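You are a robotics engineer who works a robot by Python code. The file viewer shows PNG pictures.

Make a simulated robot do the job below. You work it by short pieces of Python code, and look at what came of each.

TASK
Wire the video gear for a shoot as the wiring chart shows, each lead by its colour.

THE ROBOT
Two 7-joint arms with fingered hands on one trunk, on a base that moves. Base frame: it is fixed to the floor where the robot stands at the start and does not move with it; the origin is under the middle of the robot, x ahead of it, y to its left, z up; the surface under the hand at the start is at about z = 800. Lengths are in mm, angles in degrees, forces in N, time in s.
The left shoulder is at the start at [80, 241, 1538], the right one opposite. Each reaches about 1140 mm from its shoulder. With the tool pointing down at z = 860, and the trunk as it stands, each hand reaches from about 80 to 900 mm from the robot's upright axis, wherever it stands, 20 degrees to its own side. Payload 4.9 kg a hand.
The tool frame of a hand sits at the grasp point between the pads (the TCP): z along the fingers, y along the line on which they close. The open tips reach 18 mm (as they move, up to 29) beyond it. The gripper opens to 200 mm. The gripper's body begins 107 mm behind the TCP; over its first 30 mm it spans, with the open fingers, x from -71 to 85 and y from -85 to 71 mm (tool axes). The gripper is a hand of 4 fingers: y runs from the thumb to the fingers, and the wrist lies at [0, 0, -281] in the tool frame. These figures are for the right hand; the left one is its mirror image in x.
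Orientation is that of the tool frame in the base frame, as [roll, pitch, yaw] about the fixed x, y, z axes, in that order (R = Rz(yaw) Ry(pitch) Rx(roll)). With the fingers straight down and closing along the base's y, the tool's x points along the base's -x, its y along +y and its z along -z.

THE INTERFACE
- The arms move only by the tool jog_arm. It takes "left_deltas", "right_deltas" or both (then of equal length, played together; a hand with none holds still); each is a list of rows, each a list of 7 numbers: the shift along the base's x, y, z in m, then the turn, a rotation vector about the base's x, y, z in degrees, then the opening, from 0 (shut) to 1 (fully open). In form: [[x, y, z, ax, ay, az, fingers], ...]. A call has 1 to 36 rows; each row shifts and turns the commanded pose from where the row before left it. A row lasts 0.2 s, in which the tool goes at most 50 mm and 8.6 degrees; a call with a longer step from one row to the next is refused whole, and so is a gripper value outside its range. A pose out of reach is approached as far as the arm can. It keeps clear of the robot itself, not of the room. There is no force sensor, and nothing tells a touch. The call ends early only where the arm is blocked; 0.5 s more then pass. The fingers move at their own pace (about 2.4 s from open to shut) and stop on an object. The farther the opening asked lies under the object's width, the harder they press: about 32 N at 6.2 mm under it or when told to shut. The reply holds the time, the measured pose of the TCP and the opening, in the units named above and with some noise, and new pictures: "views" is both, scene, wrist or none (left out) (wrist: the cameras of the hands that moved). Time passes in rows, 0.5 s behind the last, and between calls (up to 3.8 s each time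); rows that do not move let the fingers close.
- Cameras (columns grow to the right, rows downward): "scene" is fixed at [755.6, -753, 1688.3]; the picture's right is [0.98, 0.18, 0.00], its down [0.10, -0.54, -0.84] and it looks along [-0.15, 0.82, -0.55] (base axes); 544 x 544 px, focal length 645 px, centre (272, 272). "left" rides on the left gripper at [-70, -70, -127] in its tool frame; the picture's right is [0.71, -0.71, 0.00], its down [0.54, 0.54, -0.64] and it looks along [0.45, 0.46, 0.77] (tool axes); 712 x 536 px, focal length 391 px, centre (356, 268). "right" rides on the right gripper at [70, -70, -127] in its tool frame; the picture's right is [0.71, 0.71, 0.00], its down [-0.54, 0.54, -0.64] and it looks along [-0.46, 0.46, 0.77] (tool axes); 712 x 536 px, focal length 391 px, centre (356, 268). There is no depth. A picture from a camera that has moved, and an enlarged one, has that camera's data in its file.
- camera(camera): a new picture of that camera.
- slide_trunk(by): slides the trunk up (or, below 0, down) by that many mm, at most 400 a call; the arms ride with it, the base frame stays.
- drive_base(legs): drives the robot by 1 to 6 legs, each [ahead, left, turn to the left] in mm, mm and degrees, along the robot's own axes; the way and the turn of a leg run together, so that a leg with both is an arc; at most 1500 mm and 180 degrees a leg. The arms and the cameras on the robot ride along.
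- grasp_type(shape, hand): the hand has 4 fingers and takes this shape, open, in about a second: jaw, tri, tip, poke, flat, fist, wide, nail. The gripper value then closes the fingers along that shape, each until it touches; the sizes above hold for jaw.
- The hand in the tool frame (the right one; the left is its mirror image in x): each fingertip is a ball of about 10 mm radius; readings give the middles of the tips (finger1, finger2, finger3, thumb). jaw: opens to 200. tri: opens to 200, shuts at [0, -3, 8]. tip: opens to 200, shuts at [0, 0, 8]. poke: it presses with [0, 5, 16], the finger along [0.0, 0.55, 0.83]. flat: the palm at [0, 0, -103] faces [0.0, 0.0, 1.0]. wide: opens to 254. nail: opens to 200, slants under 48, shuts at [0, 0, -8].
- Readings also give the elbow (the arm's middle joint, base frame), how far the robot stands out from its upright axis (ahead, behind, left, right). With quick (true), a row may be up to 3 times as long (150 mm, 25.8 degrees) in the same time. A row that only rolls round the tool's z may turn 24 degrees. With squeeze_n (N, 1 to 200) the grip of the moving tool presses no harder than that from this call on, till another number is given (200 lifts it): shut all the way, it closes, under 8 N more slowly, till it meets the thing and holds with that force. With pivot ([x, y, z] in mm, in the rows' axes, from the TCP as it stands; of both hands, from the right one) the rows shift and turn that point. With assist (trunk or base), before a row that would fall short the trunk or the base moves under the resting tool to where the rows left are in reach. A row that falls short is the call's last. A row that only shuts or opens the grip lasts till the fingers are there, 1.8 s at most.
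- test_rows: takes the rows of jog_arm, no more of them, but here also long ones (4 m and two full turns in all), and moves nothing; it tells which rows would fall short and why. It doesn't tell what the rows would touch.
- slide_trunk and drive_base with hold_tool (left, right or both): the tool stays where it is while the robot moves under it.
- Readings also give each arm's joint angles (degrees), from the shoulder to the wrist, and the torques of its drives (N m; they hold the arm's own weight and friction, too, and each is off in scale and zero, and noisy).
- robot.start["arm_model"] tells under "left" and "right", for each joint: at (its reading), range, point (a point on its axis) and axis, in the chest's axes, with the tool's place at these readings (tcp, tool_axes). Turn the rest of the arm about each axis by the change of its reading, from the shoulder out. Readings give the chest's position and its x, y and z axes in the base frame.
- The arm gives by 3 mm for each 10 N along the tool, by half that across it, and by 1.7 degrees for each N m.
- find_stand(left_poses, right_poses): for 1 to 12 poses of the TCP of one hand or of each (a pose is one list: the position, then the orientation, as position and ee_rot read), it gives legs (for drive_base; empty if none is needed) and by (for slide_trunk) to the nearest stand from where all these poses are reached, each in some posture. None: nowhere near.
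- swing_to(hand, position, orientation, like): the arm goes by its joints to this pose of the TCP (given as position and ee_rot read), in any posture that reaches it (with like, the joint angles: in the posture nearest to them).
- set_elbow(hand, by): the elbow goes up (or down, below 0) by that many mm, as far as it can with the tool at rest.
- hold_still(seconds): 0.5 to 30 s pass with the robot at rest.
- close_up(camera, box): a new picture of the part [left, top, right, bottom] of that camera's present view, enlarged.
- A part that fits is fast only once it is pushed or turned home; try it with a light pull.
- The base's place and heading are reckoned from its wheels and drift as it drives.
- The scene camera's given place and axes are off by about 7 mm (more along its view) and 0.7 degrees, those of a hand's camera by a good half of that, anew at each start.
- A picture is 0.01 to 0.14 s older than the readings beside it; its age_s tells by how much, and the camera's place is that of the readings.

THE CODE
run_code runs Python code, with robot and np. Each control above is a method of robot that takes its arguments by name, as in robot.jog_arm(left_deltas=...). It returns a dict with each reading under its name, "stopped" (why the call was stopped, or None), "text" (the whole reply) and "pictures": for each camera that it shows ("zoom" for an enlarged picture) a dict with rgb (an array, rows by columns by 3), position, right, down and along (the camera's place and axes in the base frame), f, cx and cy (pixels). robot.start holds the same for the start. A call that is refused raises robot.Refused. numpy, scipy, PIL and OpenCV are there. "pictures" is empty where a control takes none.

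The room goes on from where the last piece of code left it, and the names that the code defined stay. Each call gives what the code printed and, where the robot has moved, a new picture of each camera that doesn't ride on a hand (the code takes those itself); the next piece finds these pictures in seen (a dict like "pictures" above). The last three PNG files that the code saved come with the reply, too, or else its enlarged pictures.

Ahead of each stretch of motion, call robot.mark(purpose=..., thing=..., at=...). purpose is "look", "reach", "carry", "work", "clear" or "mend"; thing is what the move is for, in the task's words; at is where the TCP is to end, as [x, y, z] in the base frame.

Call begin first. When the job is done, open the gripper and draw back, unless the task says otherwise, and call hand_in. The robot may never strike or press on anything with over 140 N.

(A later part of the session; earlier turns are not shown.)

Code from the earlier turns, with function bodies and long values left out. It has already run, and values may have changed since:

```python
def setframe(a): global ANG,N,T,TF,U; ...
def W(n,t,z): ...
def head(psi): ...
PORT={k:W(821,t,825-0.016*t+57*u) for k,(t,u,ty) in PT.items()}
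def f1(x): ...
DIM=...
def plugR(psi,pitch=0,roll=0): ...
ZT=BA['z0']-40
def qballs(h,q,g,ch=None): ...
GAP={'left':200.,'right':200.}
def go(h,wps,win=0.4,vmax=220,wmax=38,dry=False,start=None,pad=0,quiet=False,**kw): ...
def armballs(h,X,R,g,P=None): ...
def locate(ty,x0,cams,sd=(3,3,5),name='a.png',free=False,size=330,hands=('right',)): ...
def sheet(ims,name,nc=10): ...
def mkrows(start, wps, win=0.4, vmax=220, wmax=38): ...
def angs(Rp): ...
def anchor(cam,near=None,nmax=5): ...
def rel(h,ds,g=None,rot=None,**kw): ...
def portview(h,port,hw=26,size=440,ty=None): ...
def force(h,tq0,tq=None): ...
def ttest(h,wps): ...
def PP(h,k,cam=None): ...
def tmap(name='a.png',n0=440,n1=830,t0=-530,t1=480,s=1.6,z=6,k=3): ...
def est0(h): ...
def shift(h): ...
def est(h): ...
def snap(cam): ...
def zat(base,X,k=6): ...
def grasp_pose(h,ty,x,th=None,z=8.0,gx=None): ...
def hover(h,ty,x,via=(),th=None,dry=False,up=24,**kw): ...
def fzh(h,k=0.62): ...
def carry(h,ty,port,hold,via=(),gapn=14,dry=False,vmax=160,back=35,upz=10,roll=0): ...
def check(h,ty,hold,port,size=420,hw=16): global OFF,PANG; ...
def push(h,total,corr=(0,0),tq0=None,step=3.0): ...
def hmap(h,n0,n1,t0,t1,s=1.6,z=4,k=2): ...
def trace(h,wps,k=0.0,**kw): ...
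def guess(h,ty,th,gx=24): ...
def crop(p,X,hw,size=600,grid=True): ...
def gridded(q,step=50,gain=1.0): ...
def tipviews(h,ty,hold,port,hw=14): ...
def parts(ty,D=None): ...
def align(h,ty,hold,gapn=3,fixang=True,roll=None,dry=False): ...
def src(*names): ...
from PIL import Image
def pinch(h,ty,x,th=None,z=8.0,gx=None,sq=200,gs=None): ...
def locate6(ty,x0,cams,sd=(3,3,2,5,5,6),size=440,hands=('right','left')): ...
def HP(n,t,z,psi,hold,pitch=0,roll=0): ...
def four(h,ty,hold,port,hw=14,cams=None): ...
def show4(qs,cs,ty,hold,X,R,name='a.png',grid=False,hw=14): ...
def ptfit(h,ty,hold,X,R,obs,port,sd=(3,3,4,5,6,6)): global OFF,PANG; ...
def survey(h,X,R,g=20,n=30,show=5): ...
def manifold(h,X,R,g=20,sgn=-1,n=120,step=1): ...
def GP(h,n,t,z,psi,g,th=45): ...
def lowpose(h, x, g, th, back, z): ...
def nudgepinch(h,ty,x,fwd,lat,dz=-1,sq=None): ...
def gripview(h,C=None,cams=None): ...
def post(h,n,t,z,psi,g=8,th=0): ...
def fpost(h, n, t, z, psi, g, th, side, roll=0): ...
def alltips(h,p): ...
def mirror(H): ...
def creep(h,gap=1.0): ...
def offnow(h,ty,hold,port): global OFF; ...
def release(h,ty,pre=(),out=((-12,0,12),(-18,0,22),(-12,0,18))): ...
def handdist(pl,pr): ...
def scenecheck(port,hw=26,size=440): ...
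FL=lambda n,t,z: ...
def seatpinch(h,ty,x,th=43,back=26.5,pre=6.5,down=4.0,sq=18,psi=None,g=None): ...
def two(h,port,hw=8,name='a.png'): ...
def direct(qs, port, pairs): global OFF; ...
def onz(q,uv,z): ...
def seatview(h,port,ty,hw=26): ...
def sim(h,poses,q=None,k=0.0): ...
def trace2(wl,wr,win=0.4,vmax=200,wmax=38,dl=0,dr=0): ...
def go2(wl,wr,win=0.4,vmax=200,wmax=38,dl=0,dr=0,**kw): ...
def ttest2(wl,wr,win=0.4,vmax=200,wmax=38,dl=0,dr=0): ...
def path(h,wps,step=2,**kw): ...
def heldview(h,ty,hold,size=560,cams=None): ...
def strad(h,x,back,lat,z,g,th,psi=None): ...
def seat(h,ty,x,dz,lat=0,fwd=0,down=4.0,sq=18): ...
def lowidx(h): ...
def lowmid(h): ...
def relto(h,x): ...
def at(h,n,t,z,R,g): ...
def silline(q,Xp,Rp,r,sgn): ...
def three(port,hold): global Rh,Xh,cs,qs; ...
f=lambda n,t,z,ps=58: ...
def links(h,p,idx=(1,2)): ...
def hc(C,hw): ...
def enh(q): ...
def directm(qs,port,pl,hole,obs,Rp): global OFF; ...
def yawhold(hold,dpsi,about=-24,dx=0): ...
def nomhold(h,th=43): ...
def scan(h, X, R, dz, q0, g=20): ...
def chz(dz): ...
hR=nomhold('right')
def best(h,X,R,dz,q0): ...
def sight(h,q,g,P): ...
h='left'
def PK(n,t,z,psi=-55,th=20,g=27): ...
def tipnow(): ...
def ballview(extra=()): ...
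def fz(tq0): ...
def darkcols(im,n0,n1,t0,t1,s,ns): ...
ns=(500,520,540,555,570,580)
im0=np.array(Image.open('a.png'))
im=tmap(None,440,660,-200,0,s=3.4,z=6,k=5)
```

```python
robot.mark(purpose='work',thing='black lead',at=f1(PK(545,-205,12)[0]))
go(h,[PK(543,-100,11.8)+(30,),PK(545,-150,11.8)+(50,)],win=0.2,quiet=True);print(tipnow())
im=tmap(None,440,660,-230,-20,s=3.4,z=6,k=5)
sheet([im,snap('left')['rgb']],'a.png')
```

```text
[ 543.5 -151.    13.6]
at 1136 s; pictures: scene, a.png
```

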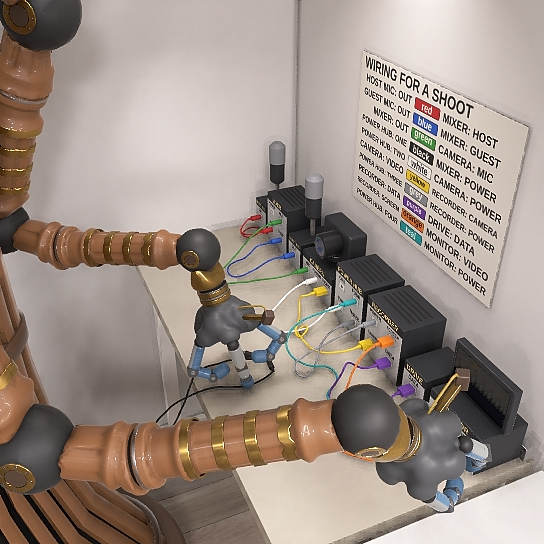

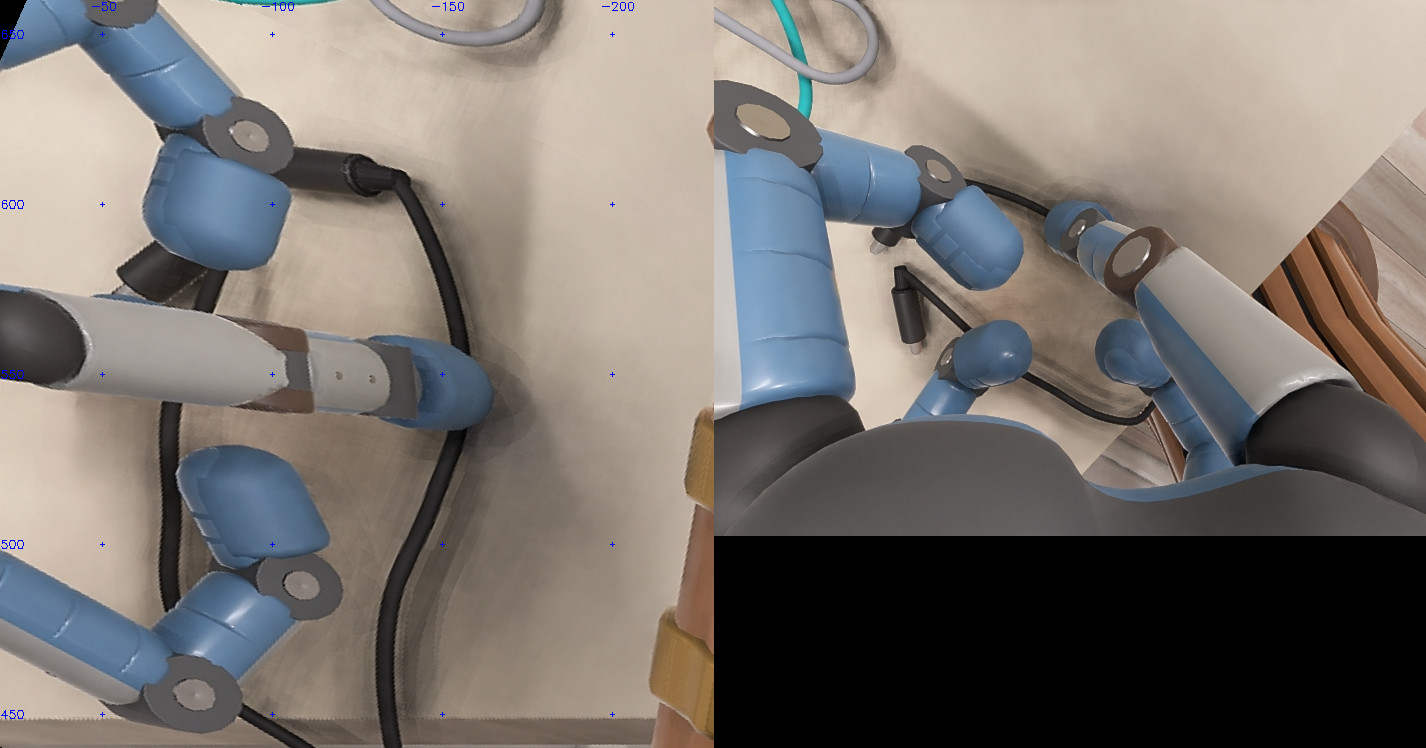

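```python
wl=[PK(538,-210,11.8)+(60,),PK(518,-255,11.8)+(60,)]
trace(h,wl)
go(h,wl,win=0.3,quiet=True);print(tipnow())
im=tmap(None,440,660,-280,-20,s=3.2,z=6,k=5)
sheet([im,snap('left')['rgb']],'a.png')
```

```text
12 rows; q [ -6. -19. -13. 119.  -3. -80. 131.] err 0 elbow t [189, 185, 177, 168, 162, 155, 152] clear (216, 'finger', 'row')
   ['every row is in reach']
[ 519.2 -252.3   12.8]
at 1139 s; pictures: scene, a.png
```

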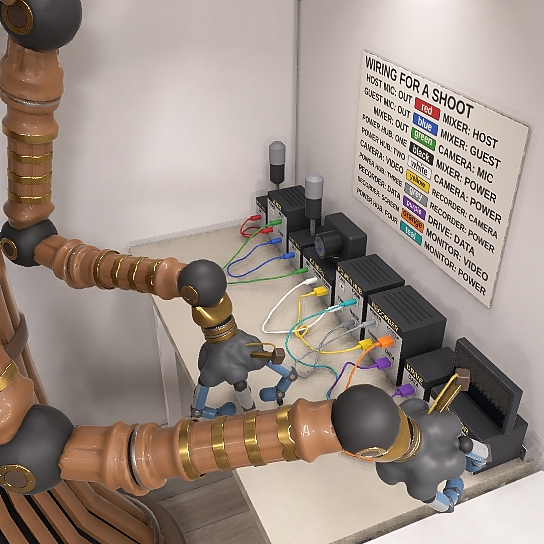

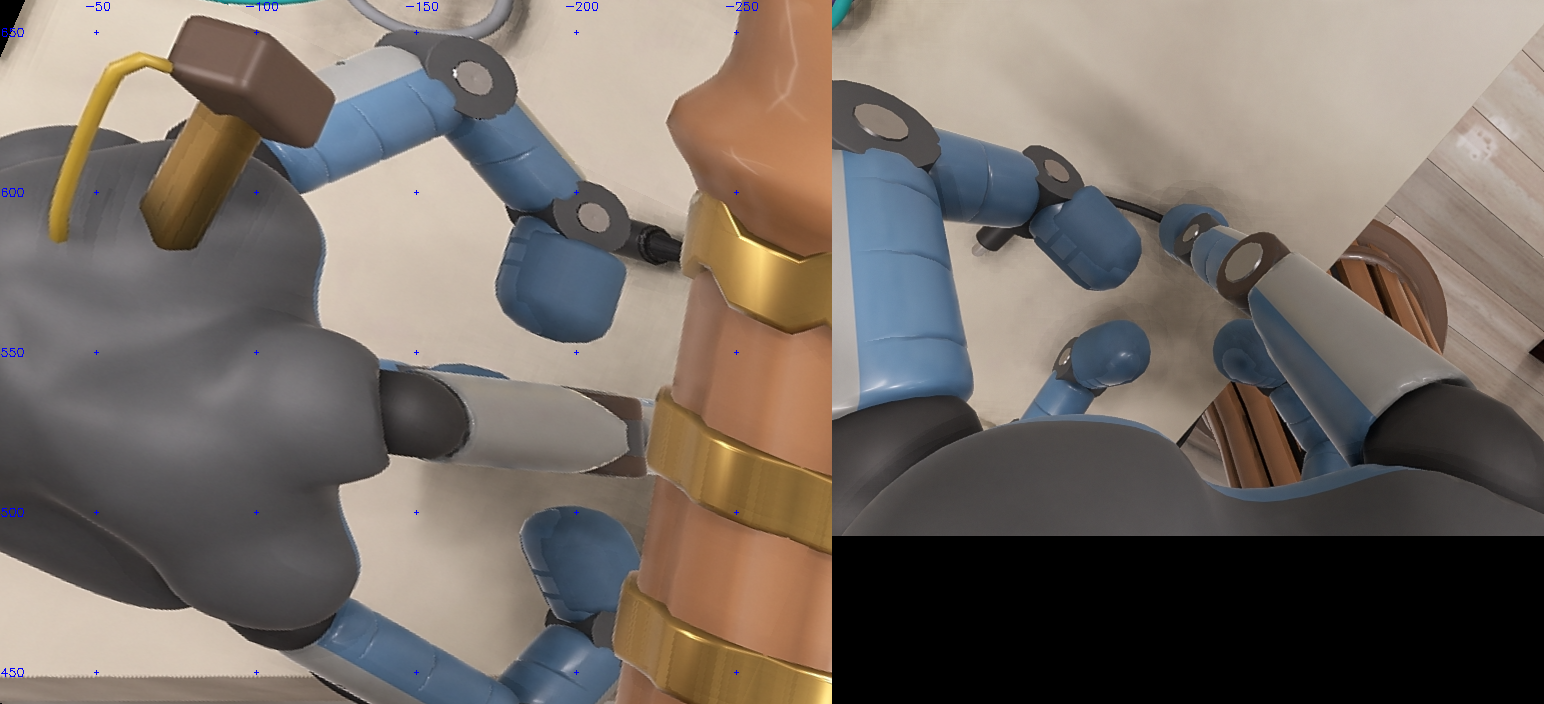

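```python
go(h,[PK(526,-178,11.8)+(50,)],win=0.3,quiet=True);print(tipnow())
im=tmap(None,440,660,-280,-20,s=3.2,z=6,k=5)
sheet([im,snap('left')['rgb']],'a.png')
```

```text
[ 527.  -182.1   12.2]
at 1142 s; pictures: scene, a.png
```

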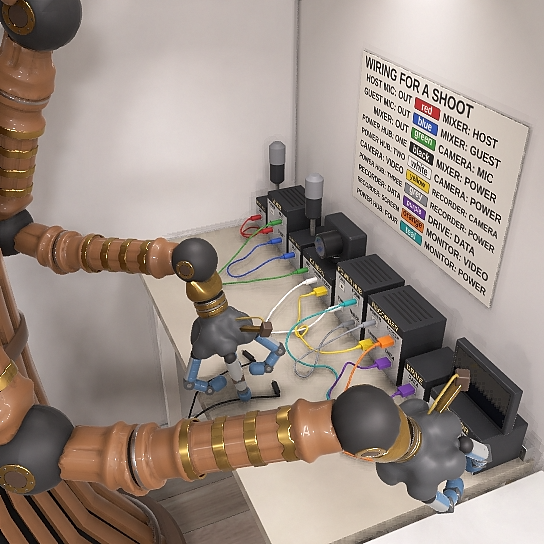

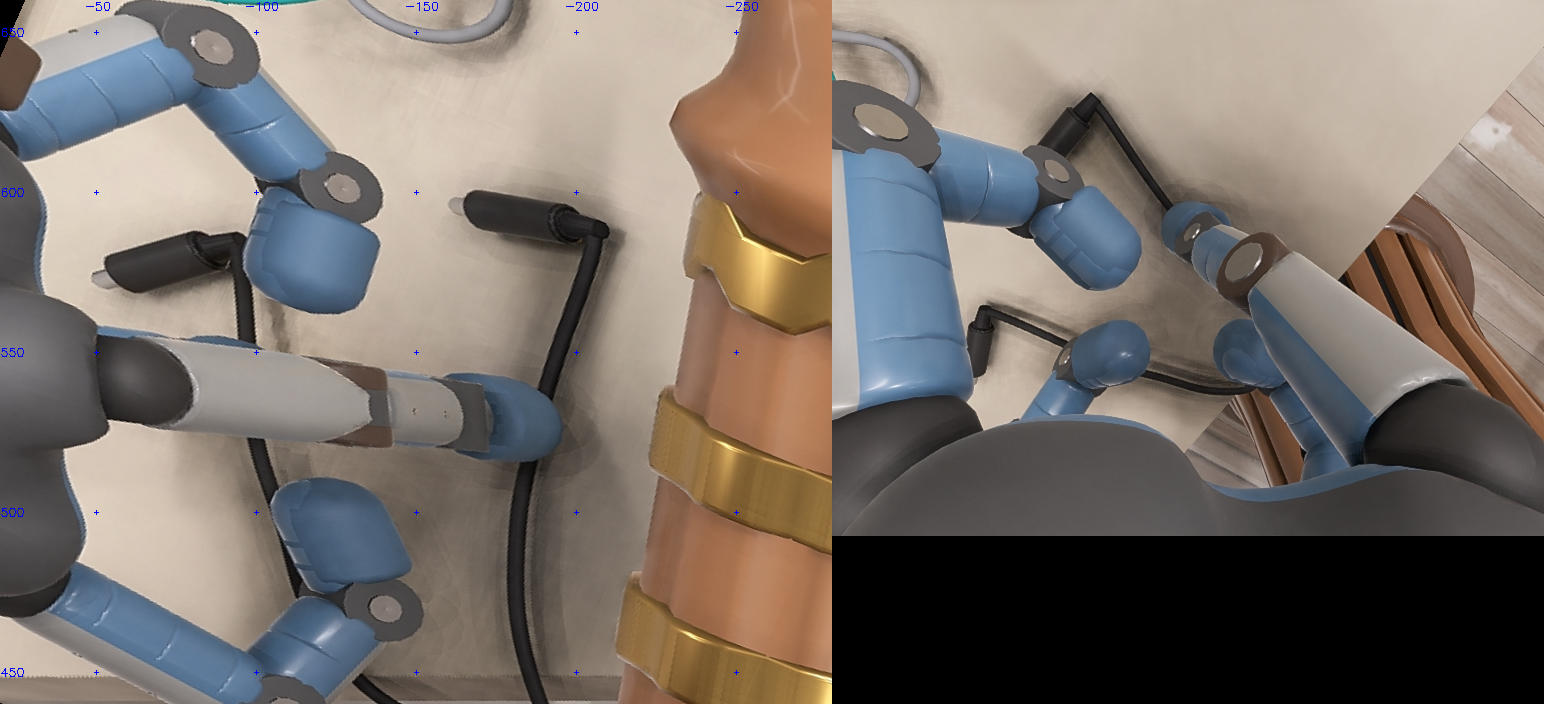

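```python
def arc(c,a0,a1,r=34,z=12,step=22,v=45):
    k=int(np.ceil(abs(a1-a0)/step));return [PK(c[0]+r*np.cos(np.radians(a)),c[1]+r*np.sin(np.radians(a)),z)+(v,) for a in np.linspace(a0,a1,k+1)]
robot.mark(purpose='reach',thing='black lead plug',at=f1(PK(572,-175,12)[0]))
go(h,[PK(528,-180,30)+(40,),PK(568,-174,30)+(70,)],win=0.2,quiet=True)
x,ims=locate('b',(596,-170,80),['scene'],size=450,name=None,hands=())
c=np.array(x[:2])-38*np.array([np.cos(np.radians(x[2])),np.sin(np.radians(x[2]))]);print(c)
im=tmap(None,440,660,-280,-20,s=3.2,z=6,k=5)
sheet([im,snap('left')['rgb']],'a.png');sheet(ims,'b.png')
```

```text
plug [595.2, -165.3, 76.0] 0.65
[ 586.  -202.2]
at 1143 s; pictures: scene, a.png, b.png
```

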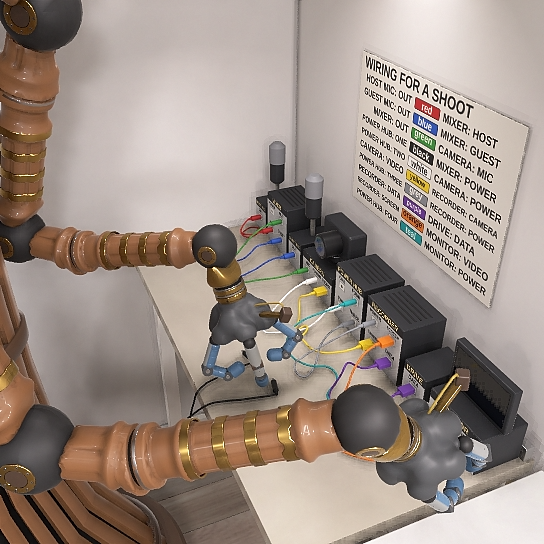

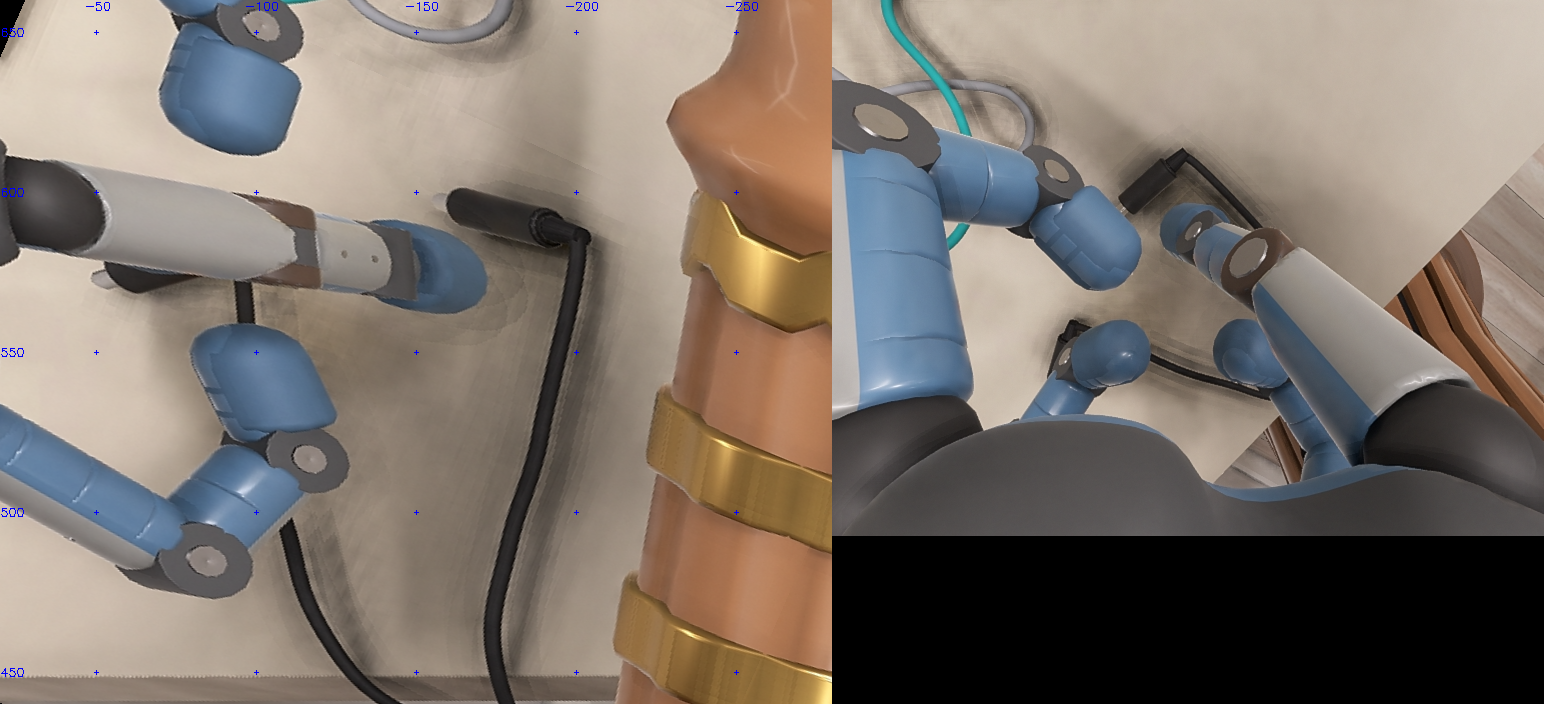

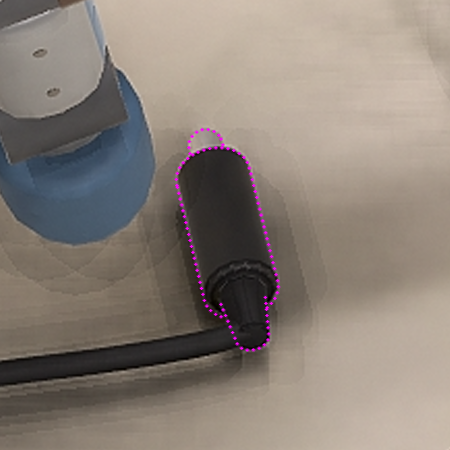

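```python
wl=arc(c,116,10,r=35,z=12.2)
robot.mark(purpose='work',thing='black lead plug',at=f1(wl[-1][0]))
go(h,wl,win=0.2,quiet=True);print(tipnow())
im=tmap(None,440,660,-280,-20,s=3.2,z=6,k=5)
sheet([im,snap('left')['rgb']],'a.png')
```

```text
[ 620.9 -194.    12. ]
at 1146 s; pictures: scene, a.png
```

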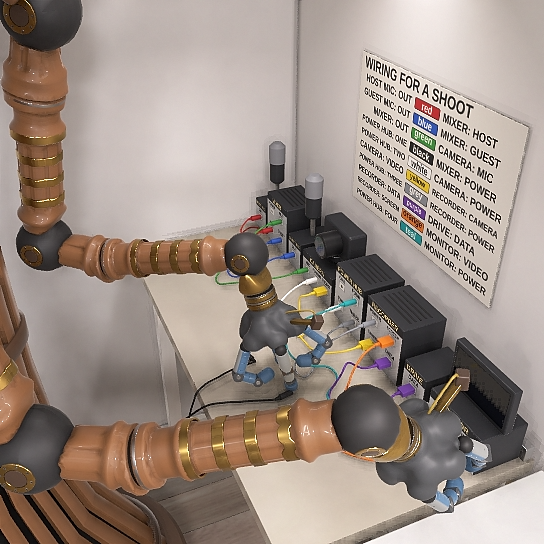

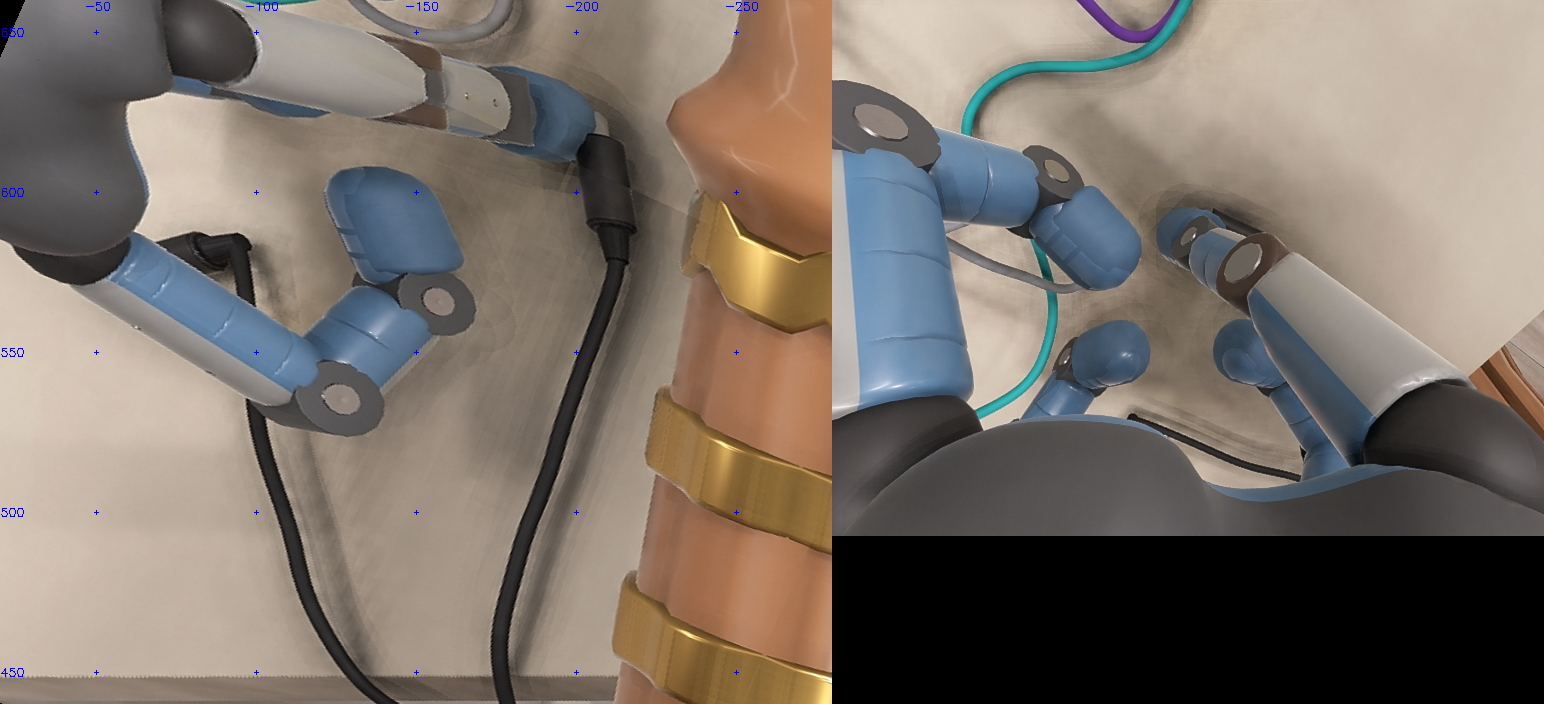

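```python
go(h,[PK(613,-198,12.2)+(35,),PK(610,-212,12.2)+(35,)],win=0.2,quiet=True)
robot.mark(purpose='reach',thing='black lead plug',at=f1(PK(556,-68,12)[0]))
go(h,[PK(609,-205,32)+(50,),PK(585,-130,52)+(120,),PK(556,-68,36)+(100,)],win=0.3,quiet=True);print(tipnow())
x1,ims=locate('b',(614,-224,-15),['scene'],size=450,name=None,hands=(),sd=(5,6,12))
x2,ims2=locate('b',(575,-58,105),['left'],size=450,name=None,hands=())
im=tmap(None,440,660,-280,-20,s=3.2,z=6,k=5)
sheet([im,snap('left')['rgb']],'a.png');sheet(ims+ims2,'b.png')
```

```text
[556.4 -69.2  36.8]
plug [602.5, -225.7, -3.4] 0.56
plug [574.4, -59.0, 104.8] 0.62
at 1150 s; pictures: scene, a.png, b.png
```

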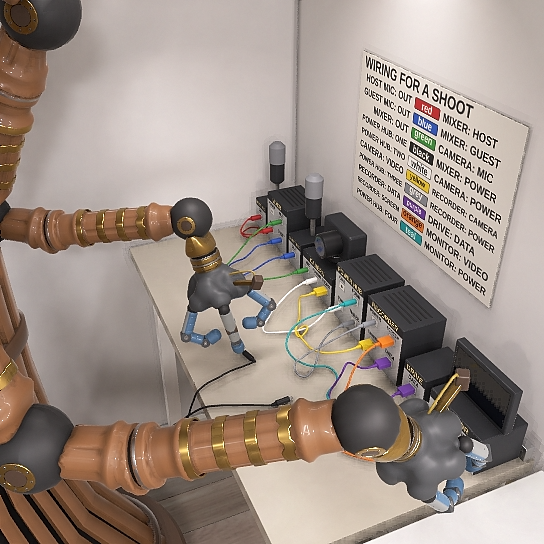

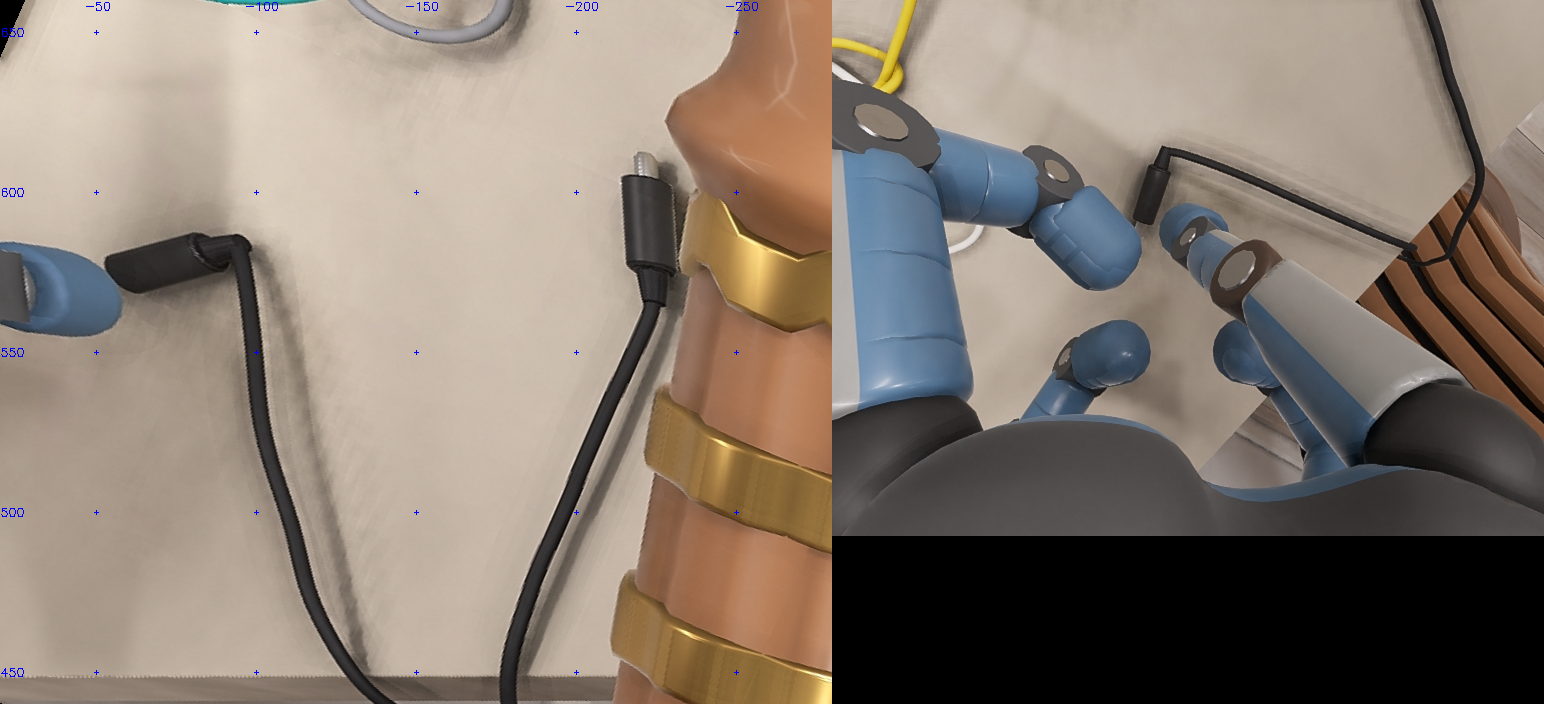

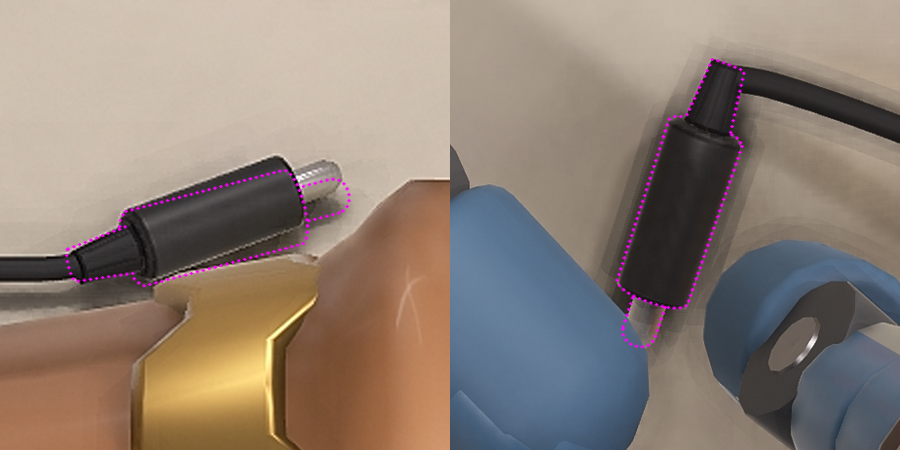

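```python
x1=np.array([603,-222.,4])
for ps in (4,-6):
    p=lowpose('left',np.r_[x1[:2],ps],29,43,26,8)
    o=scan('left',p[0],p[1],0,[40,-10,-40,120,-20,-70,160])
    print(ps,[(s[0].round().astype(int).tolist(),s[1].round().astype(int).tolist()) for s in sorted(o,key=lambda s:s[1][1])[::8]])
    print(ttest('left',[GP('left',560,-100,80,-20,29,43),GP('left',575,-222,60,ps,29,43),p]))
p=lowpose('right',x2,29,43,26,8);print(best('right',p[0],p[1],0,[0,20,-50,90,60,-80,60]))
```

```text
4 [([82, -65, -40, 108, -48, -15, 140], [57, -223, 1274]), ([68, -54, -46, 108, -61, -30, 167], [31, -130, 1202])]
["left hand would fall short: row 2, 3 (row 2: the arm would meet the robot's body; short by 86.0 mm and 17.0 degrees; another posture of the arm reaches the last pose; wit"]
-6 [([82, -65, -37, 112, -11, -19, 98], [55, -217, 1269]), ([72, -58, -41, 112, -33, -24, 129], [29, -154, 1223]), ([56, -46, -44, 112, -46, -36, 158], [29, -49, 1156])]
["left hand would fall short: row 2, 3 (row 2: the arm would meet the robot's body; short by 69.0 mm and 8.0 degrees; another posture of the arm reaches the last pose; with"]
(53, [5, 46, -94, 69, 94, -62, 50], [305, -478, 1176])
at 1150 s; pictures: scene
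```

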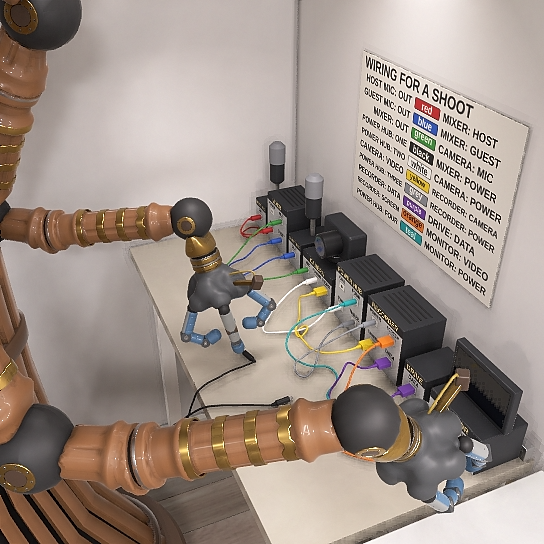

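```python
wl=[PK(565,-50,85)+(120,),PK(620,215,100)+(200,)]
wr=[GP('right',610,-330,100,8,29,43)+(170,),lowpose('right',x1,29,43,30,42)+(100,)]
trace2(wl,wr,dr=2);ttest2(wl,wr,dr=2)
pe=HP(814,-36,95,0,hR,0,-19)+(8,)
print(handdist(wl[-1],pe))
rl,pl=mkrows(est('left')+(27,),wl);ql=sim('left',pl)[-1][0]
A=qballs('left',ql,100);B=armballs('right',*pe)
print(min((round(float(np.linalg.norm(a[0]-b_[0])-a[1]-b_[1])),a[2],b_[2]) for a in A for b_ in B))
```

```text
18 rows ( 11 16 ) dist [387, 387, 384, 379, 376, 375, 375, 363, 343, 331] (331, 'upper', 'forearm') clear (147, 'finger', 'mixer') (83, 'finger', 'cabinet')
  left err 0 margin 11 q [   2.  -25.   52.  126.   39. -100.   74.] elbow [ 170.  207. 1074.] max elbow t 212
  right err 0 margin 34 q [ -1. -15. -35. 110.  -6. -55. 131.] elbow [ -25. -247. 1047.] max elbow t -247
  ['every row is in reach'] ['every row is in reach']
['every row is in reach']
(89, 'camera', 'wrist')
(89, 'camera', 'wrist')
at 1150 s; pictures: scene
```

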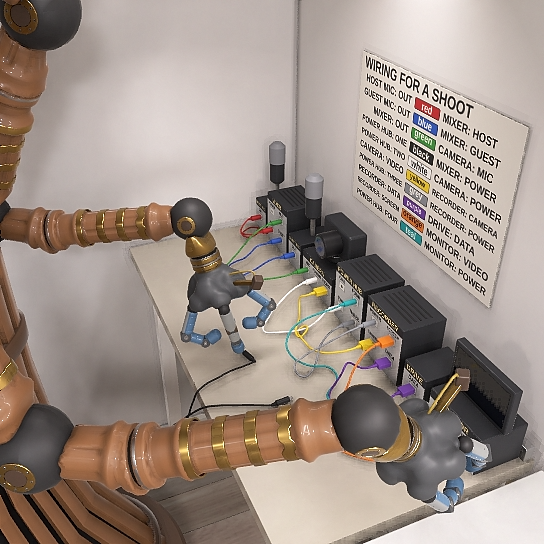

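```python
wl=[PK(565,-50,85)+(120,),PK(620,250,100)+(200,)]
robot.mark(purpose='reach',thing='black lead plug',at=f1(wr[-1][0]))
go2(wl,wr,dr=2);h='right'
x,ims=locate('b',x1,['right','scene'],size=500,name=None)
print(relto(h,x))
X,R=est(h);im=zat(snap(h),X+R@lowmid(h),1.5)['rgb']
sheet(ims+[np.clip(im*1.2,0,255)],'a.png')
```

```text
left t 1153.9 stop None gap 0.0 q [ -0. -27.  58. 124.  43. -99.  71.] elb [ 170.  220. 1080.] tq [-1.11, -5.19, 3.57, 13.21, 0.82, 0.48, 0.11]
   err [-1.4, 1.4, -2.3]
right t 1153.9 stop None gap 29.5 q [ -1. -15. -35. 111.  -6. -56. 130.] elb [ -28. -246. 1048.] tq [0.46, 6.32, -1.88, 20.52, 0.36, 1.1, -0.01]
   err [-0.4, 1.8, -1.2]
plug [602.9, -221.8, 3.9] 0.54
[[-30.6, -16.3, 40.6], [-30.2, 18.5, 41.1]]
at 1154 s; pictures: scene, a.png
```

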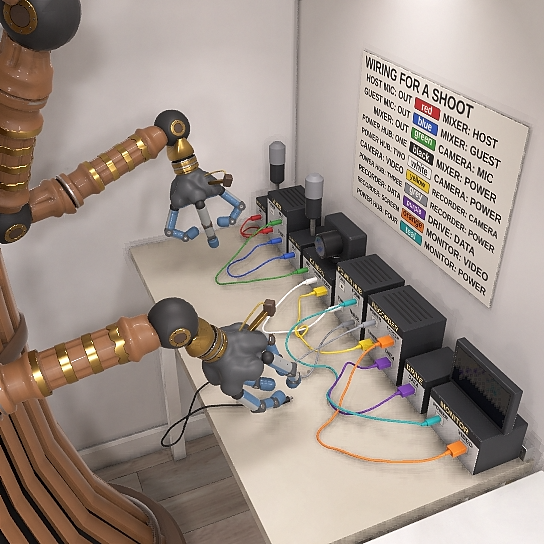

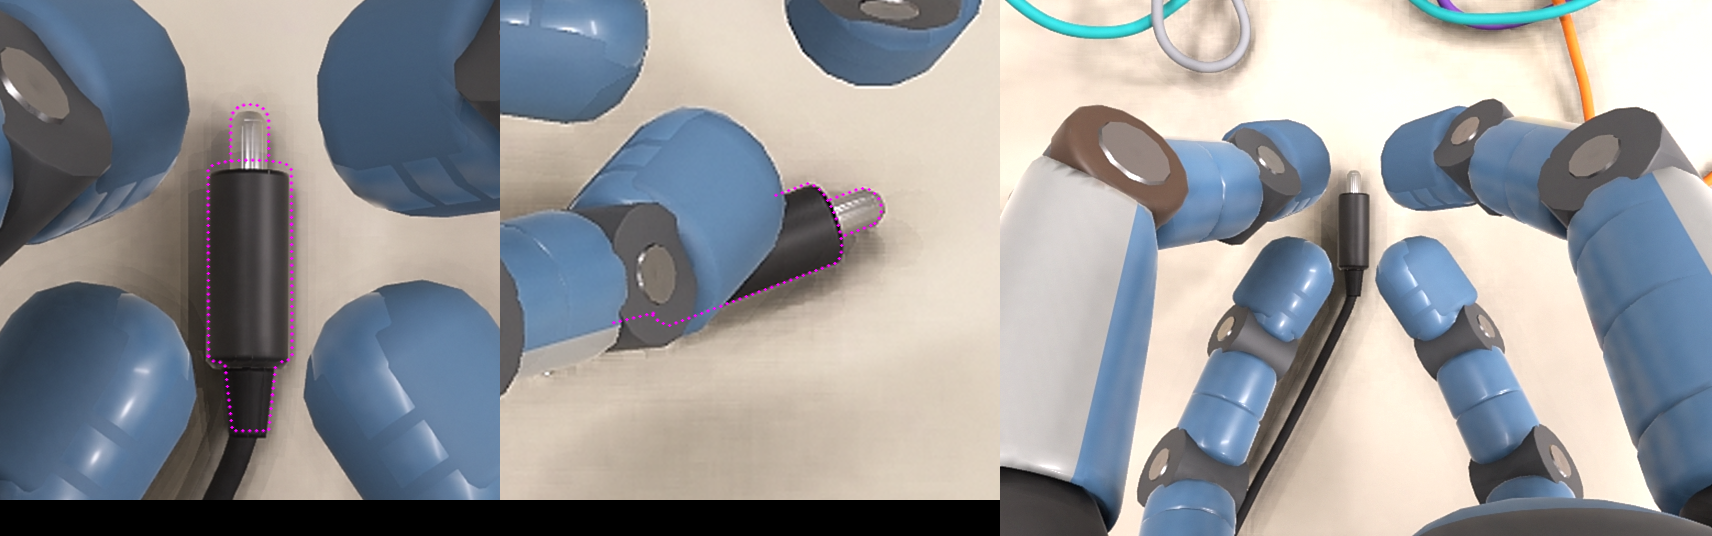

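```python
x,ims=locate('b',x,['right'],size=500,name=None)
xt=x.copy()
robot.mark(purpose='reach',thing='black lead plug',at=f1(lowpose(h,xt,29,43,26,6)[0]))
ims=seatpinch(h,'b',xt,43,back=26,psi=xt[2],g=29)
X,R=est(h);m=np.mean(relto(h,xt),0)
Xp=W(xt[0],xt[1],ZT+6)+4*head(xt[2])+m[1]*np.cross(U,head(xt[2]));Rp=plugR(xt[2])
hold=(R.T@(Xp-X),R.T@Rp);g=GAP[h]
heldview(h,'b',hold)
```

```text
plug [601.8, -221.8, 4.0] 0.63
  down [[-27.0, -18.8, 11.2], [-25.4, 14.2, 10.0]] [0.21, 3.72, -2.06, 17.24, 0.38, 0.63, 0.02]
right t 1156.4 stop None gap 19.2 tq [0.48, 5.28, -1.9, 20.66, 0.4, 1.2, -0.01] 
  tips [[8.8, 0.7, 3.9], [2.4, 13.0, 6.1], [-12.3, -3.0, 5.3], [0.4, -11.2, 4.3]]
  shut [[-20.5, -12.8, 11.8], [-20.3, 8.9, 12.9]]
at 1160 s; pictures: scene, a.png
```

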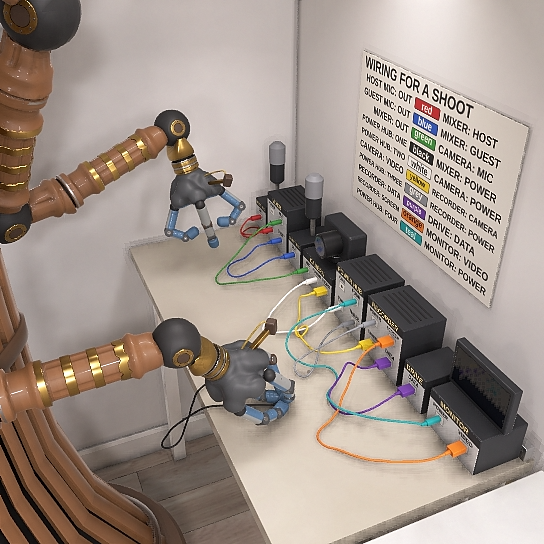

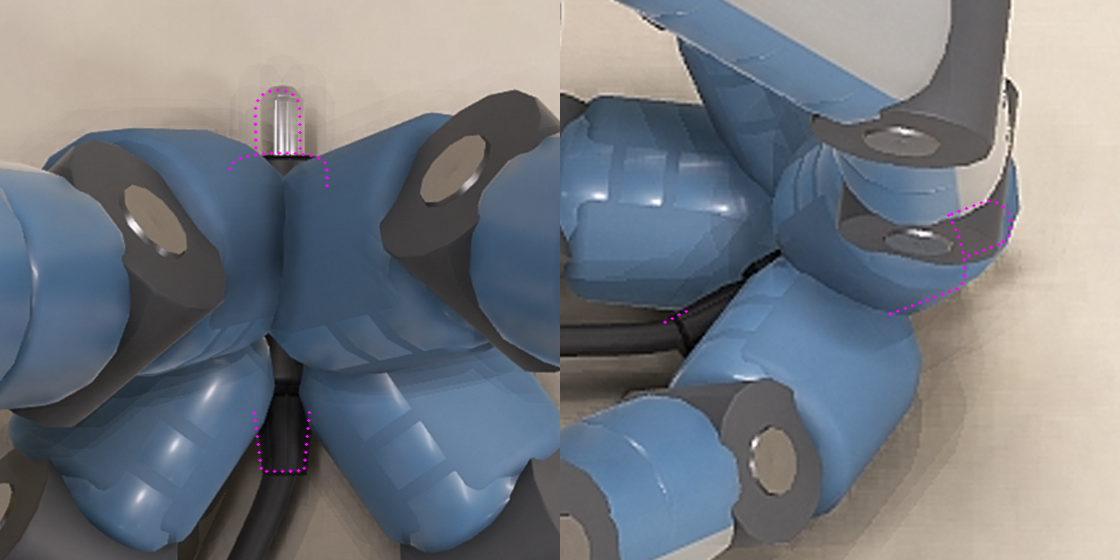

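```python
hold=(hold[0]-hold[1][:,1]*0.5+hold[1][:,0]*0.3,hold[1]);port='hub1';P=PORT[port]@TF;print(f1(P))
wps=[HP(608,-221,35,4,hold)+(g,50),HP(640,-170,105,10,hold)+(g,140),HP(680,-50,125,10,hold,0,-8)+(g,150),HP(755,P[1],102,1,hold,-1,-17)+(g,110),HP(793,P[1],95,0,hold,-2,-18)+(g,60)]
pl_=est('left')+(GAP['left'],)
trace2([pl_],wps);path(h,wps,step=3)
```

```text
[814.6, -36.2, 894.7]
20 rows ( 3 20 ) dist [351, 349, 344, 336, 310, 248, 190, 157, 143, 138, 132] (132, 'camera', 'wrist') clear (112, 'wrist', 'lwall') (24, 'finger', 'rec/hub')
  left err 0 margin 15 q [  -2.  -26.   59.  124.   42. -100.   71.] elbow [ 172.  223. 1077.] max elbow t 223
  right err 0 margin 0 q [-48.  29. -28.  70. -26. -74. 172.] elbow [ 264. -230. 1114.] max elbow t -230
  ['every row is in reach'] ['every row is in reach']
[ -1. -14. -35. 105.  -5. -50. 131.] 0 elb [ -23. -247. 1046.] wr [ 391. -237. 1026.] (210, 'finger', 'row')
[ -1. -14. -35. 107.  -6. -53. 131.] 0 elb [ -22. -247. 1046.] wr [ 392. -235. 1045.] (209, 'finger', 'row')
[ -2. -10. -39. 111.  -5. -60. 133.] 0 elb [   5. -263. 1042.] wr [ 413. -217. 1096.] (189, 'finger', 'row')
[ -6.  -1. -48. 109. -11. -66. 145.] 0 elb [  61. -291. 1040.] wr [ 440. -151. 1132.] (161, 'finger', 'rec/hub')
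[-17.  12. -55. 100. -17. -73. 163.] 0 elb [ 153. -312. 1056.] wr [ 468.  -55. 1140.] (131, 'finger', 'rec/hub')
[-37.  22. -41.  84. -23. -77. 172.] 0 elb [ 226. -272. 1086.] wr [ 527.   11. 1121.] (75, 'finger', 'rec/hub')
[-46.  27. -30.  72. -26. -74. 172.] 0 elb [ 256. -237. 1107.] wr [ 572.   31. 1112.] (35, 'finger', 'rec/hub')
['every row is in reach'] 20
at 1165 s; pictures: scene
```

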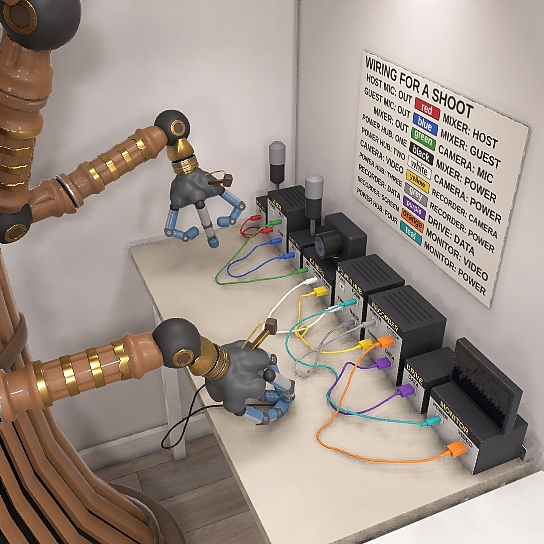

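```python
wps[3]=HP(755,P[1],102,1,hold,-1,-14)+(g,110);wps[4]=HP(793,P[1],95,0,hold,-2,-16)+(g,60)
robot.mark(purpose='carry',thing='black lead plug',at=f1(wps[-1][0]))
go(h,wps)
tmap('b.png',430,760,-280,200,s=2.6)
qs,cs,X,R=four(h,'b',hold,port)
show4(qs,cs,'b',hold,X,R,grid=True)
```

```text
right t 1169.5 stop None gap 19.4 q [-47.  27. -28.  72. -25. -73. 173.] elb [ 260. -235. 1106.] tq [1.01, 31.98, 1.97, 19.57, -1.62, 0.67, -0.04]
  err [0.2, 1.7, -2.4] [ 0.4 -0.2  0.1]
at 1176 s; pictures: scene, b.png, a.png
```

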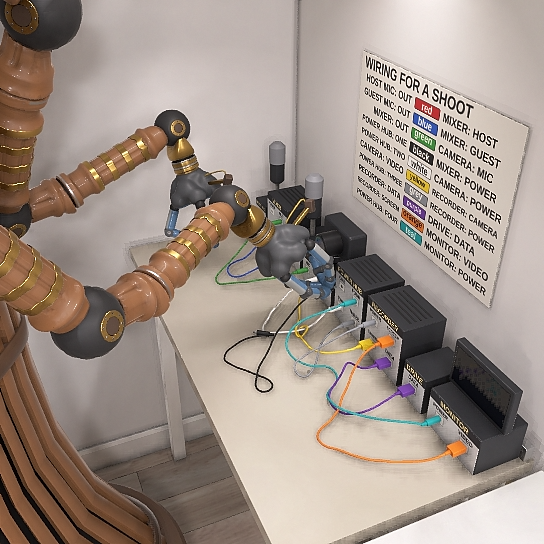

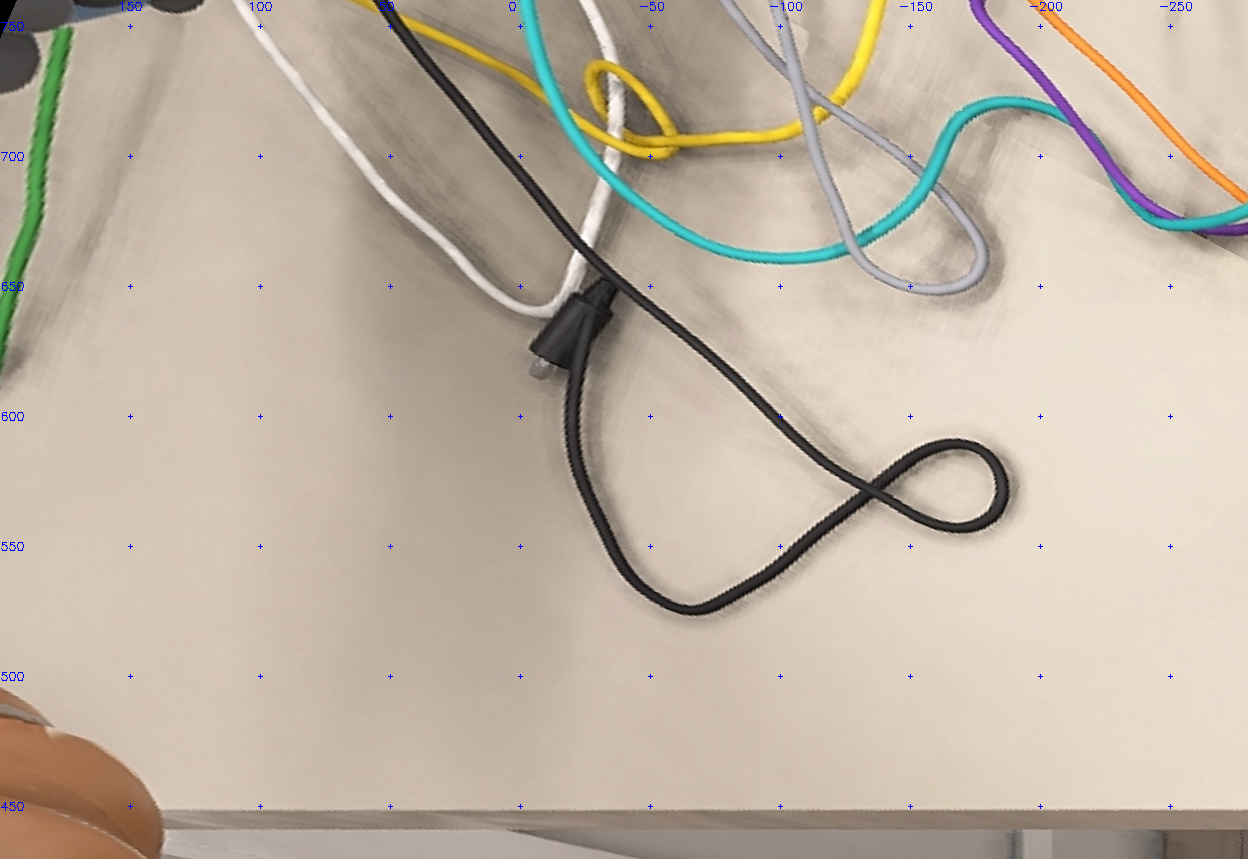

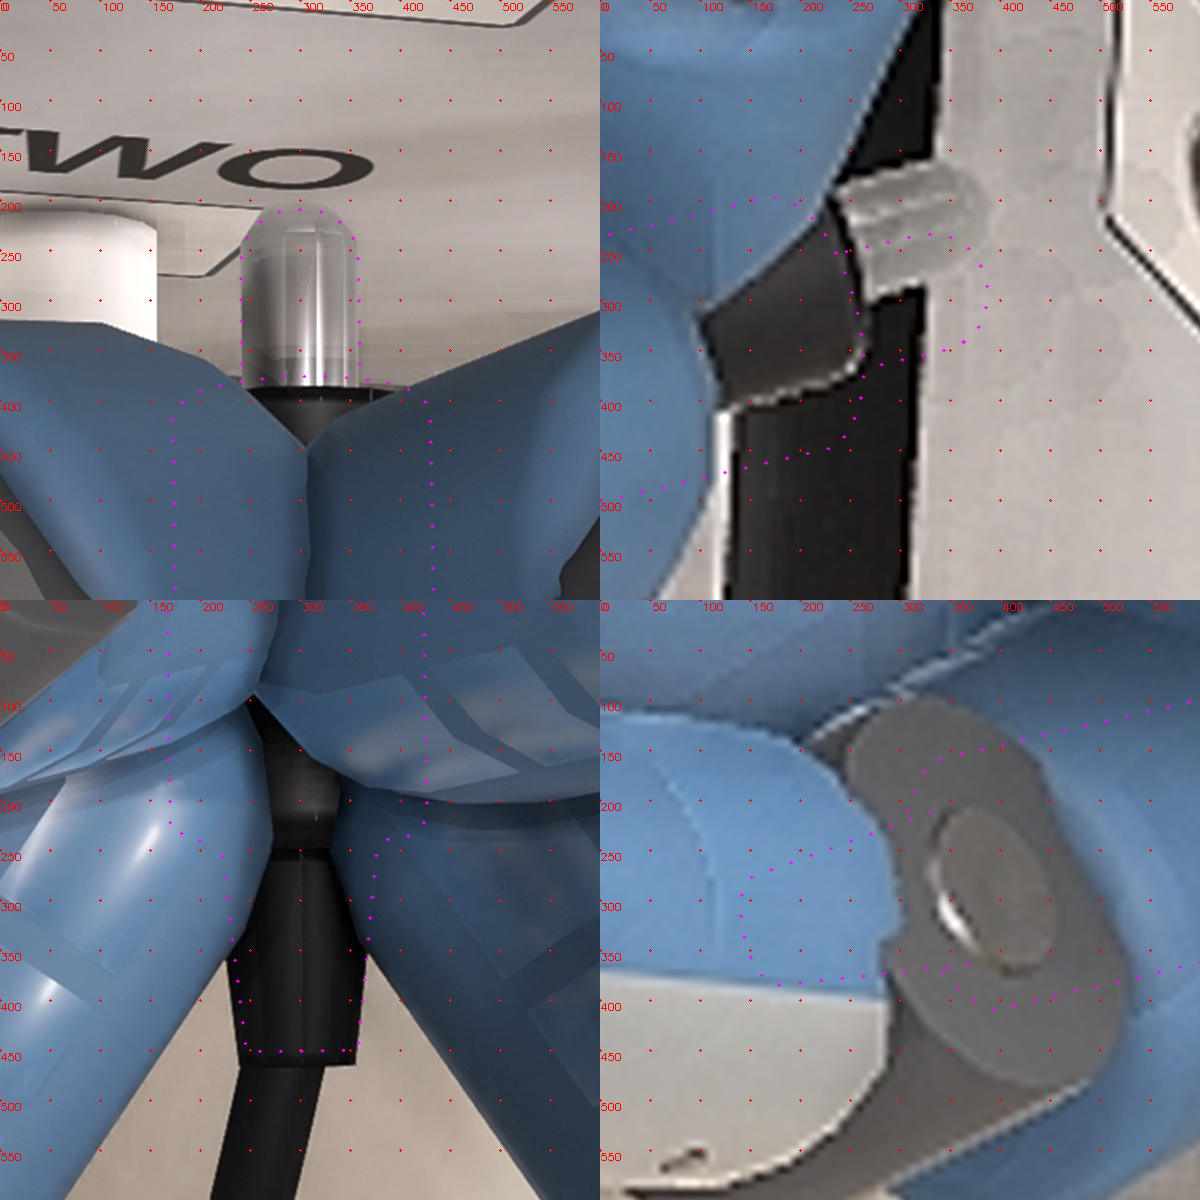

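```python
qs,cs,X,R=four(h,'b',hold,port)
show4(qs,cs,'b',hold,X,R,grid=True)
print(DIM['b'])
```

```text
{'L': 28, 'W': 12, 'H': 12, 'pl': 9.0, 'pw': 5.5, 'ph': 5.5}
at 1182 s; pictures: a.png
```

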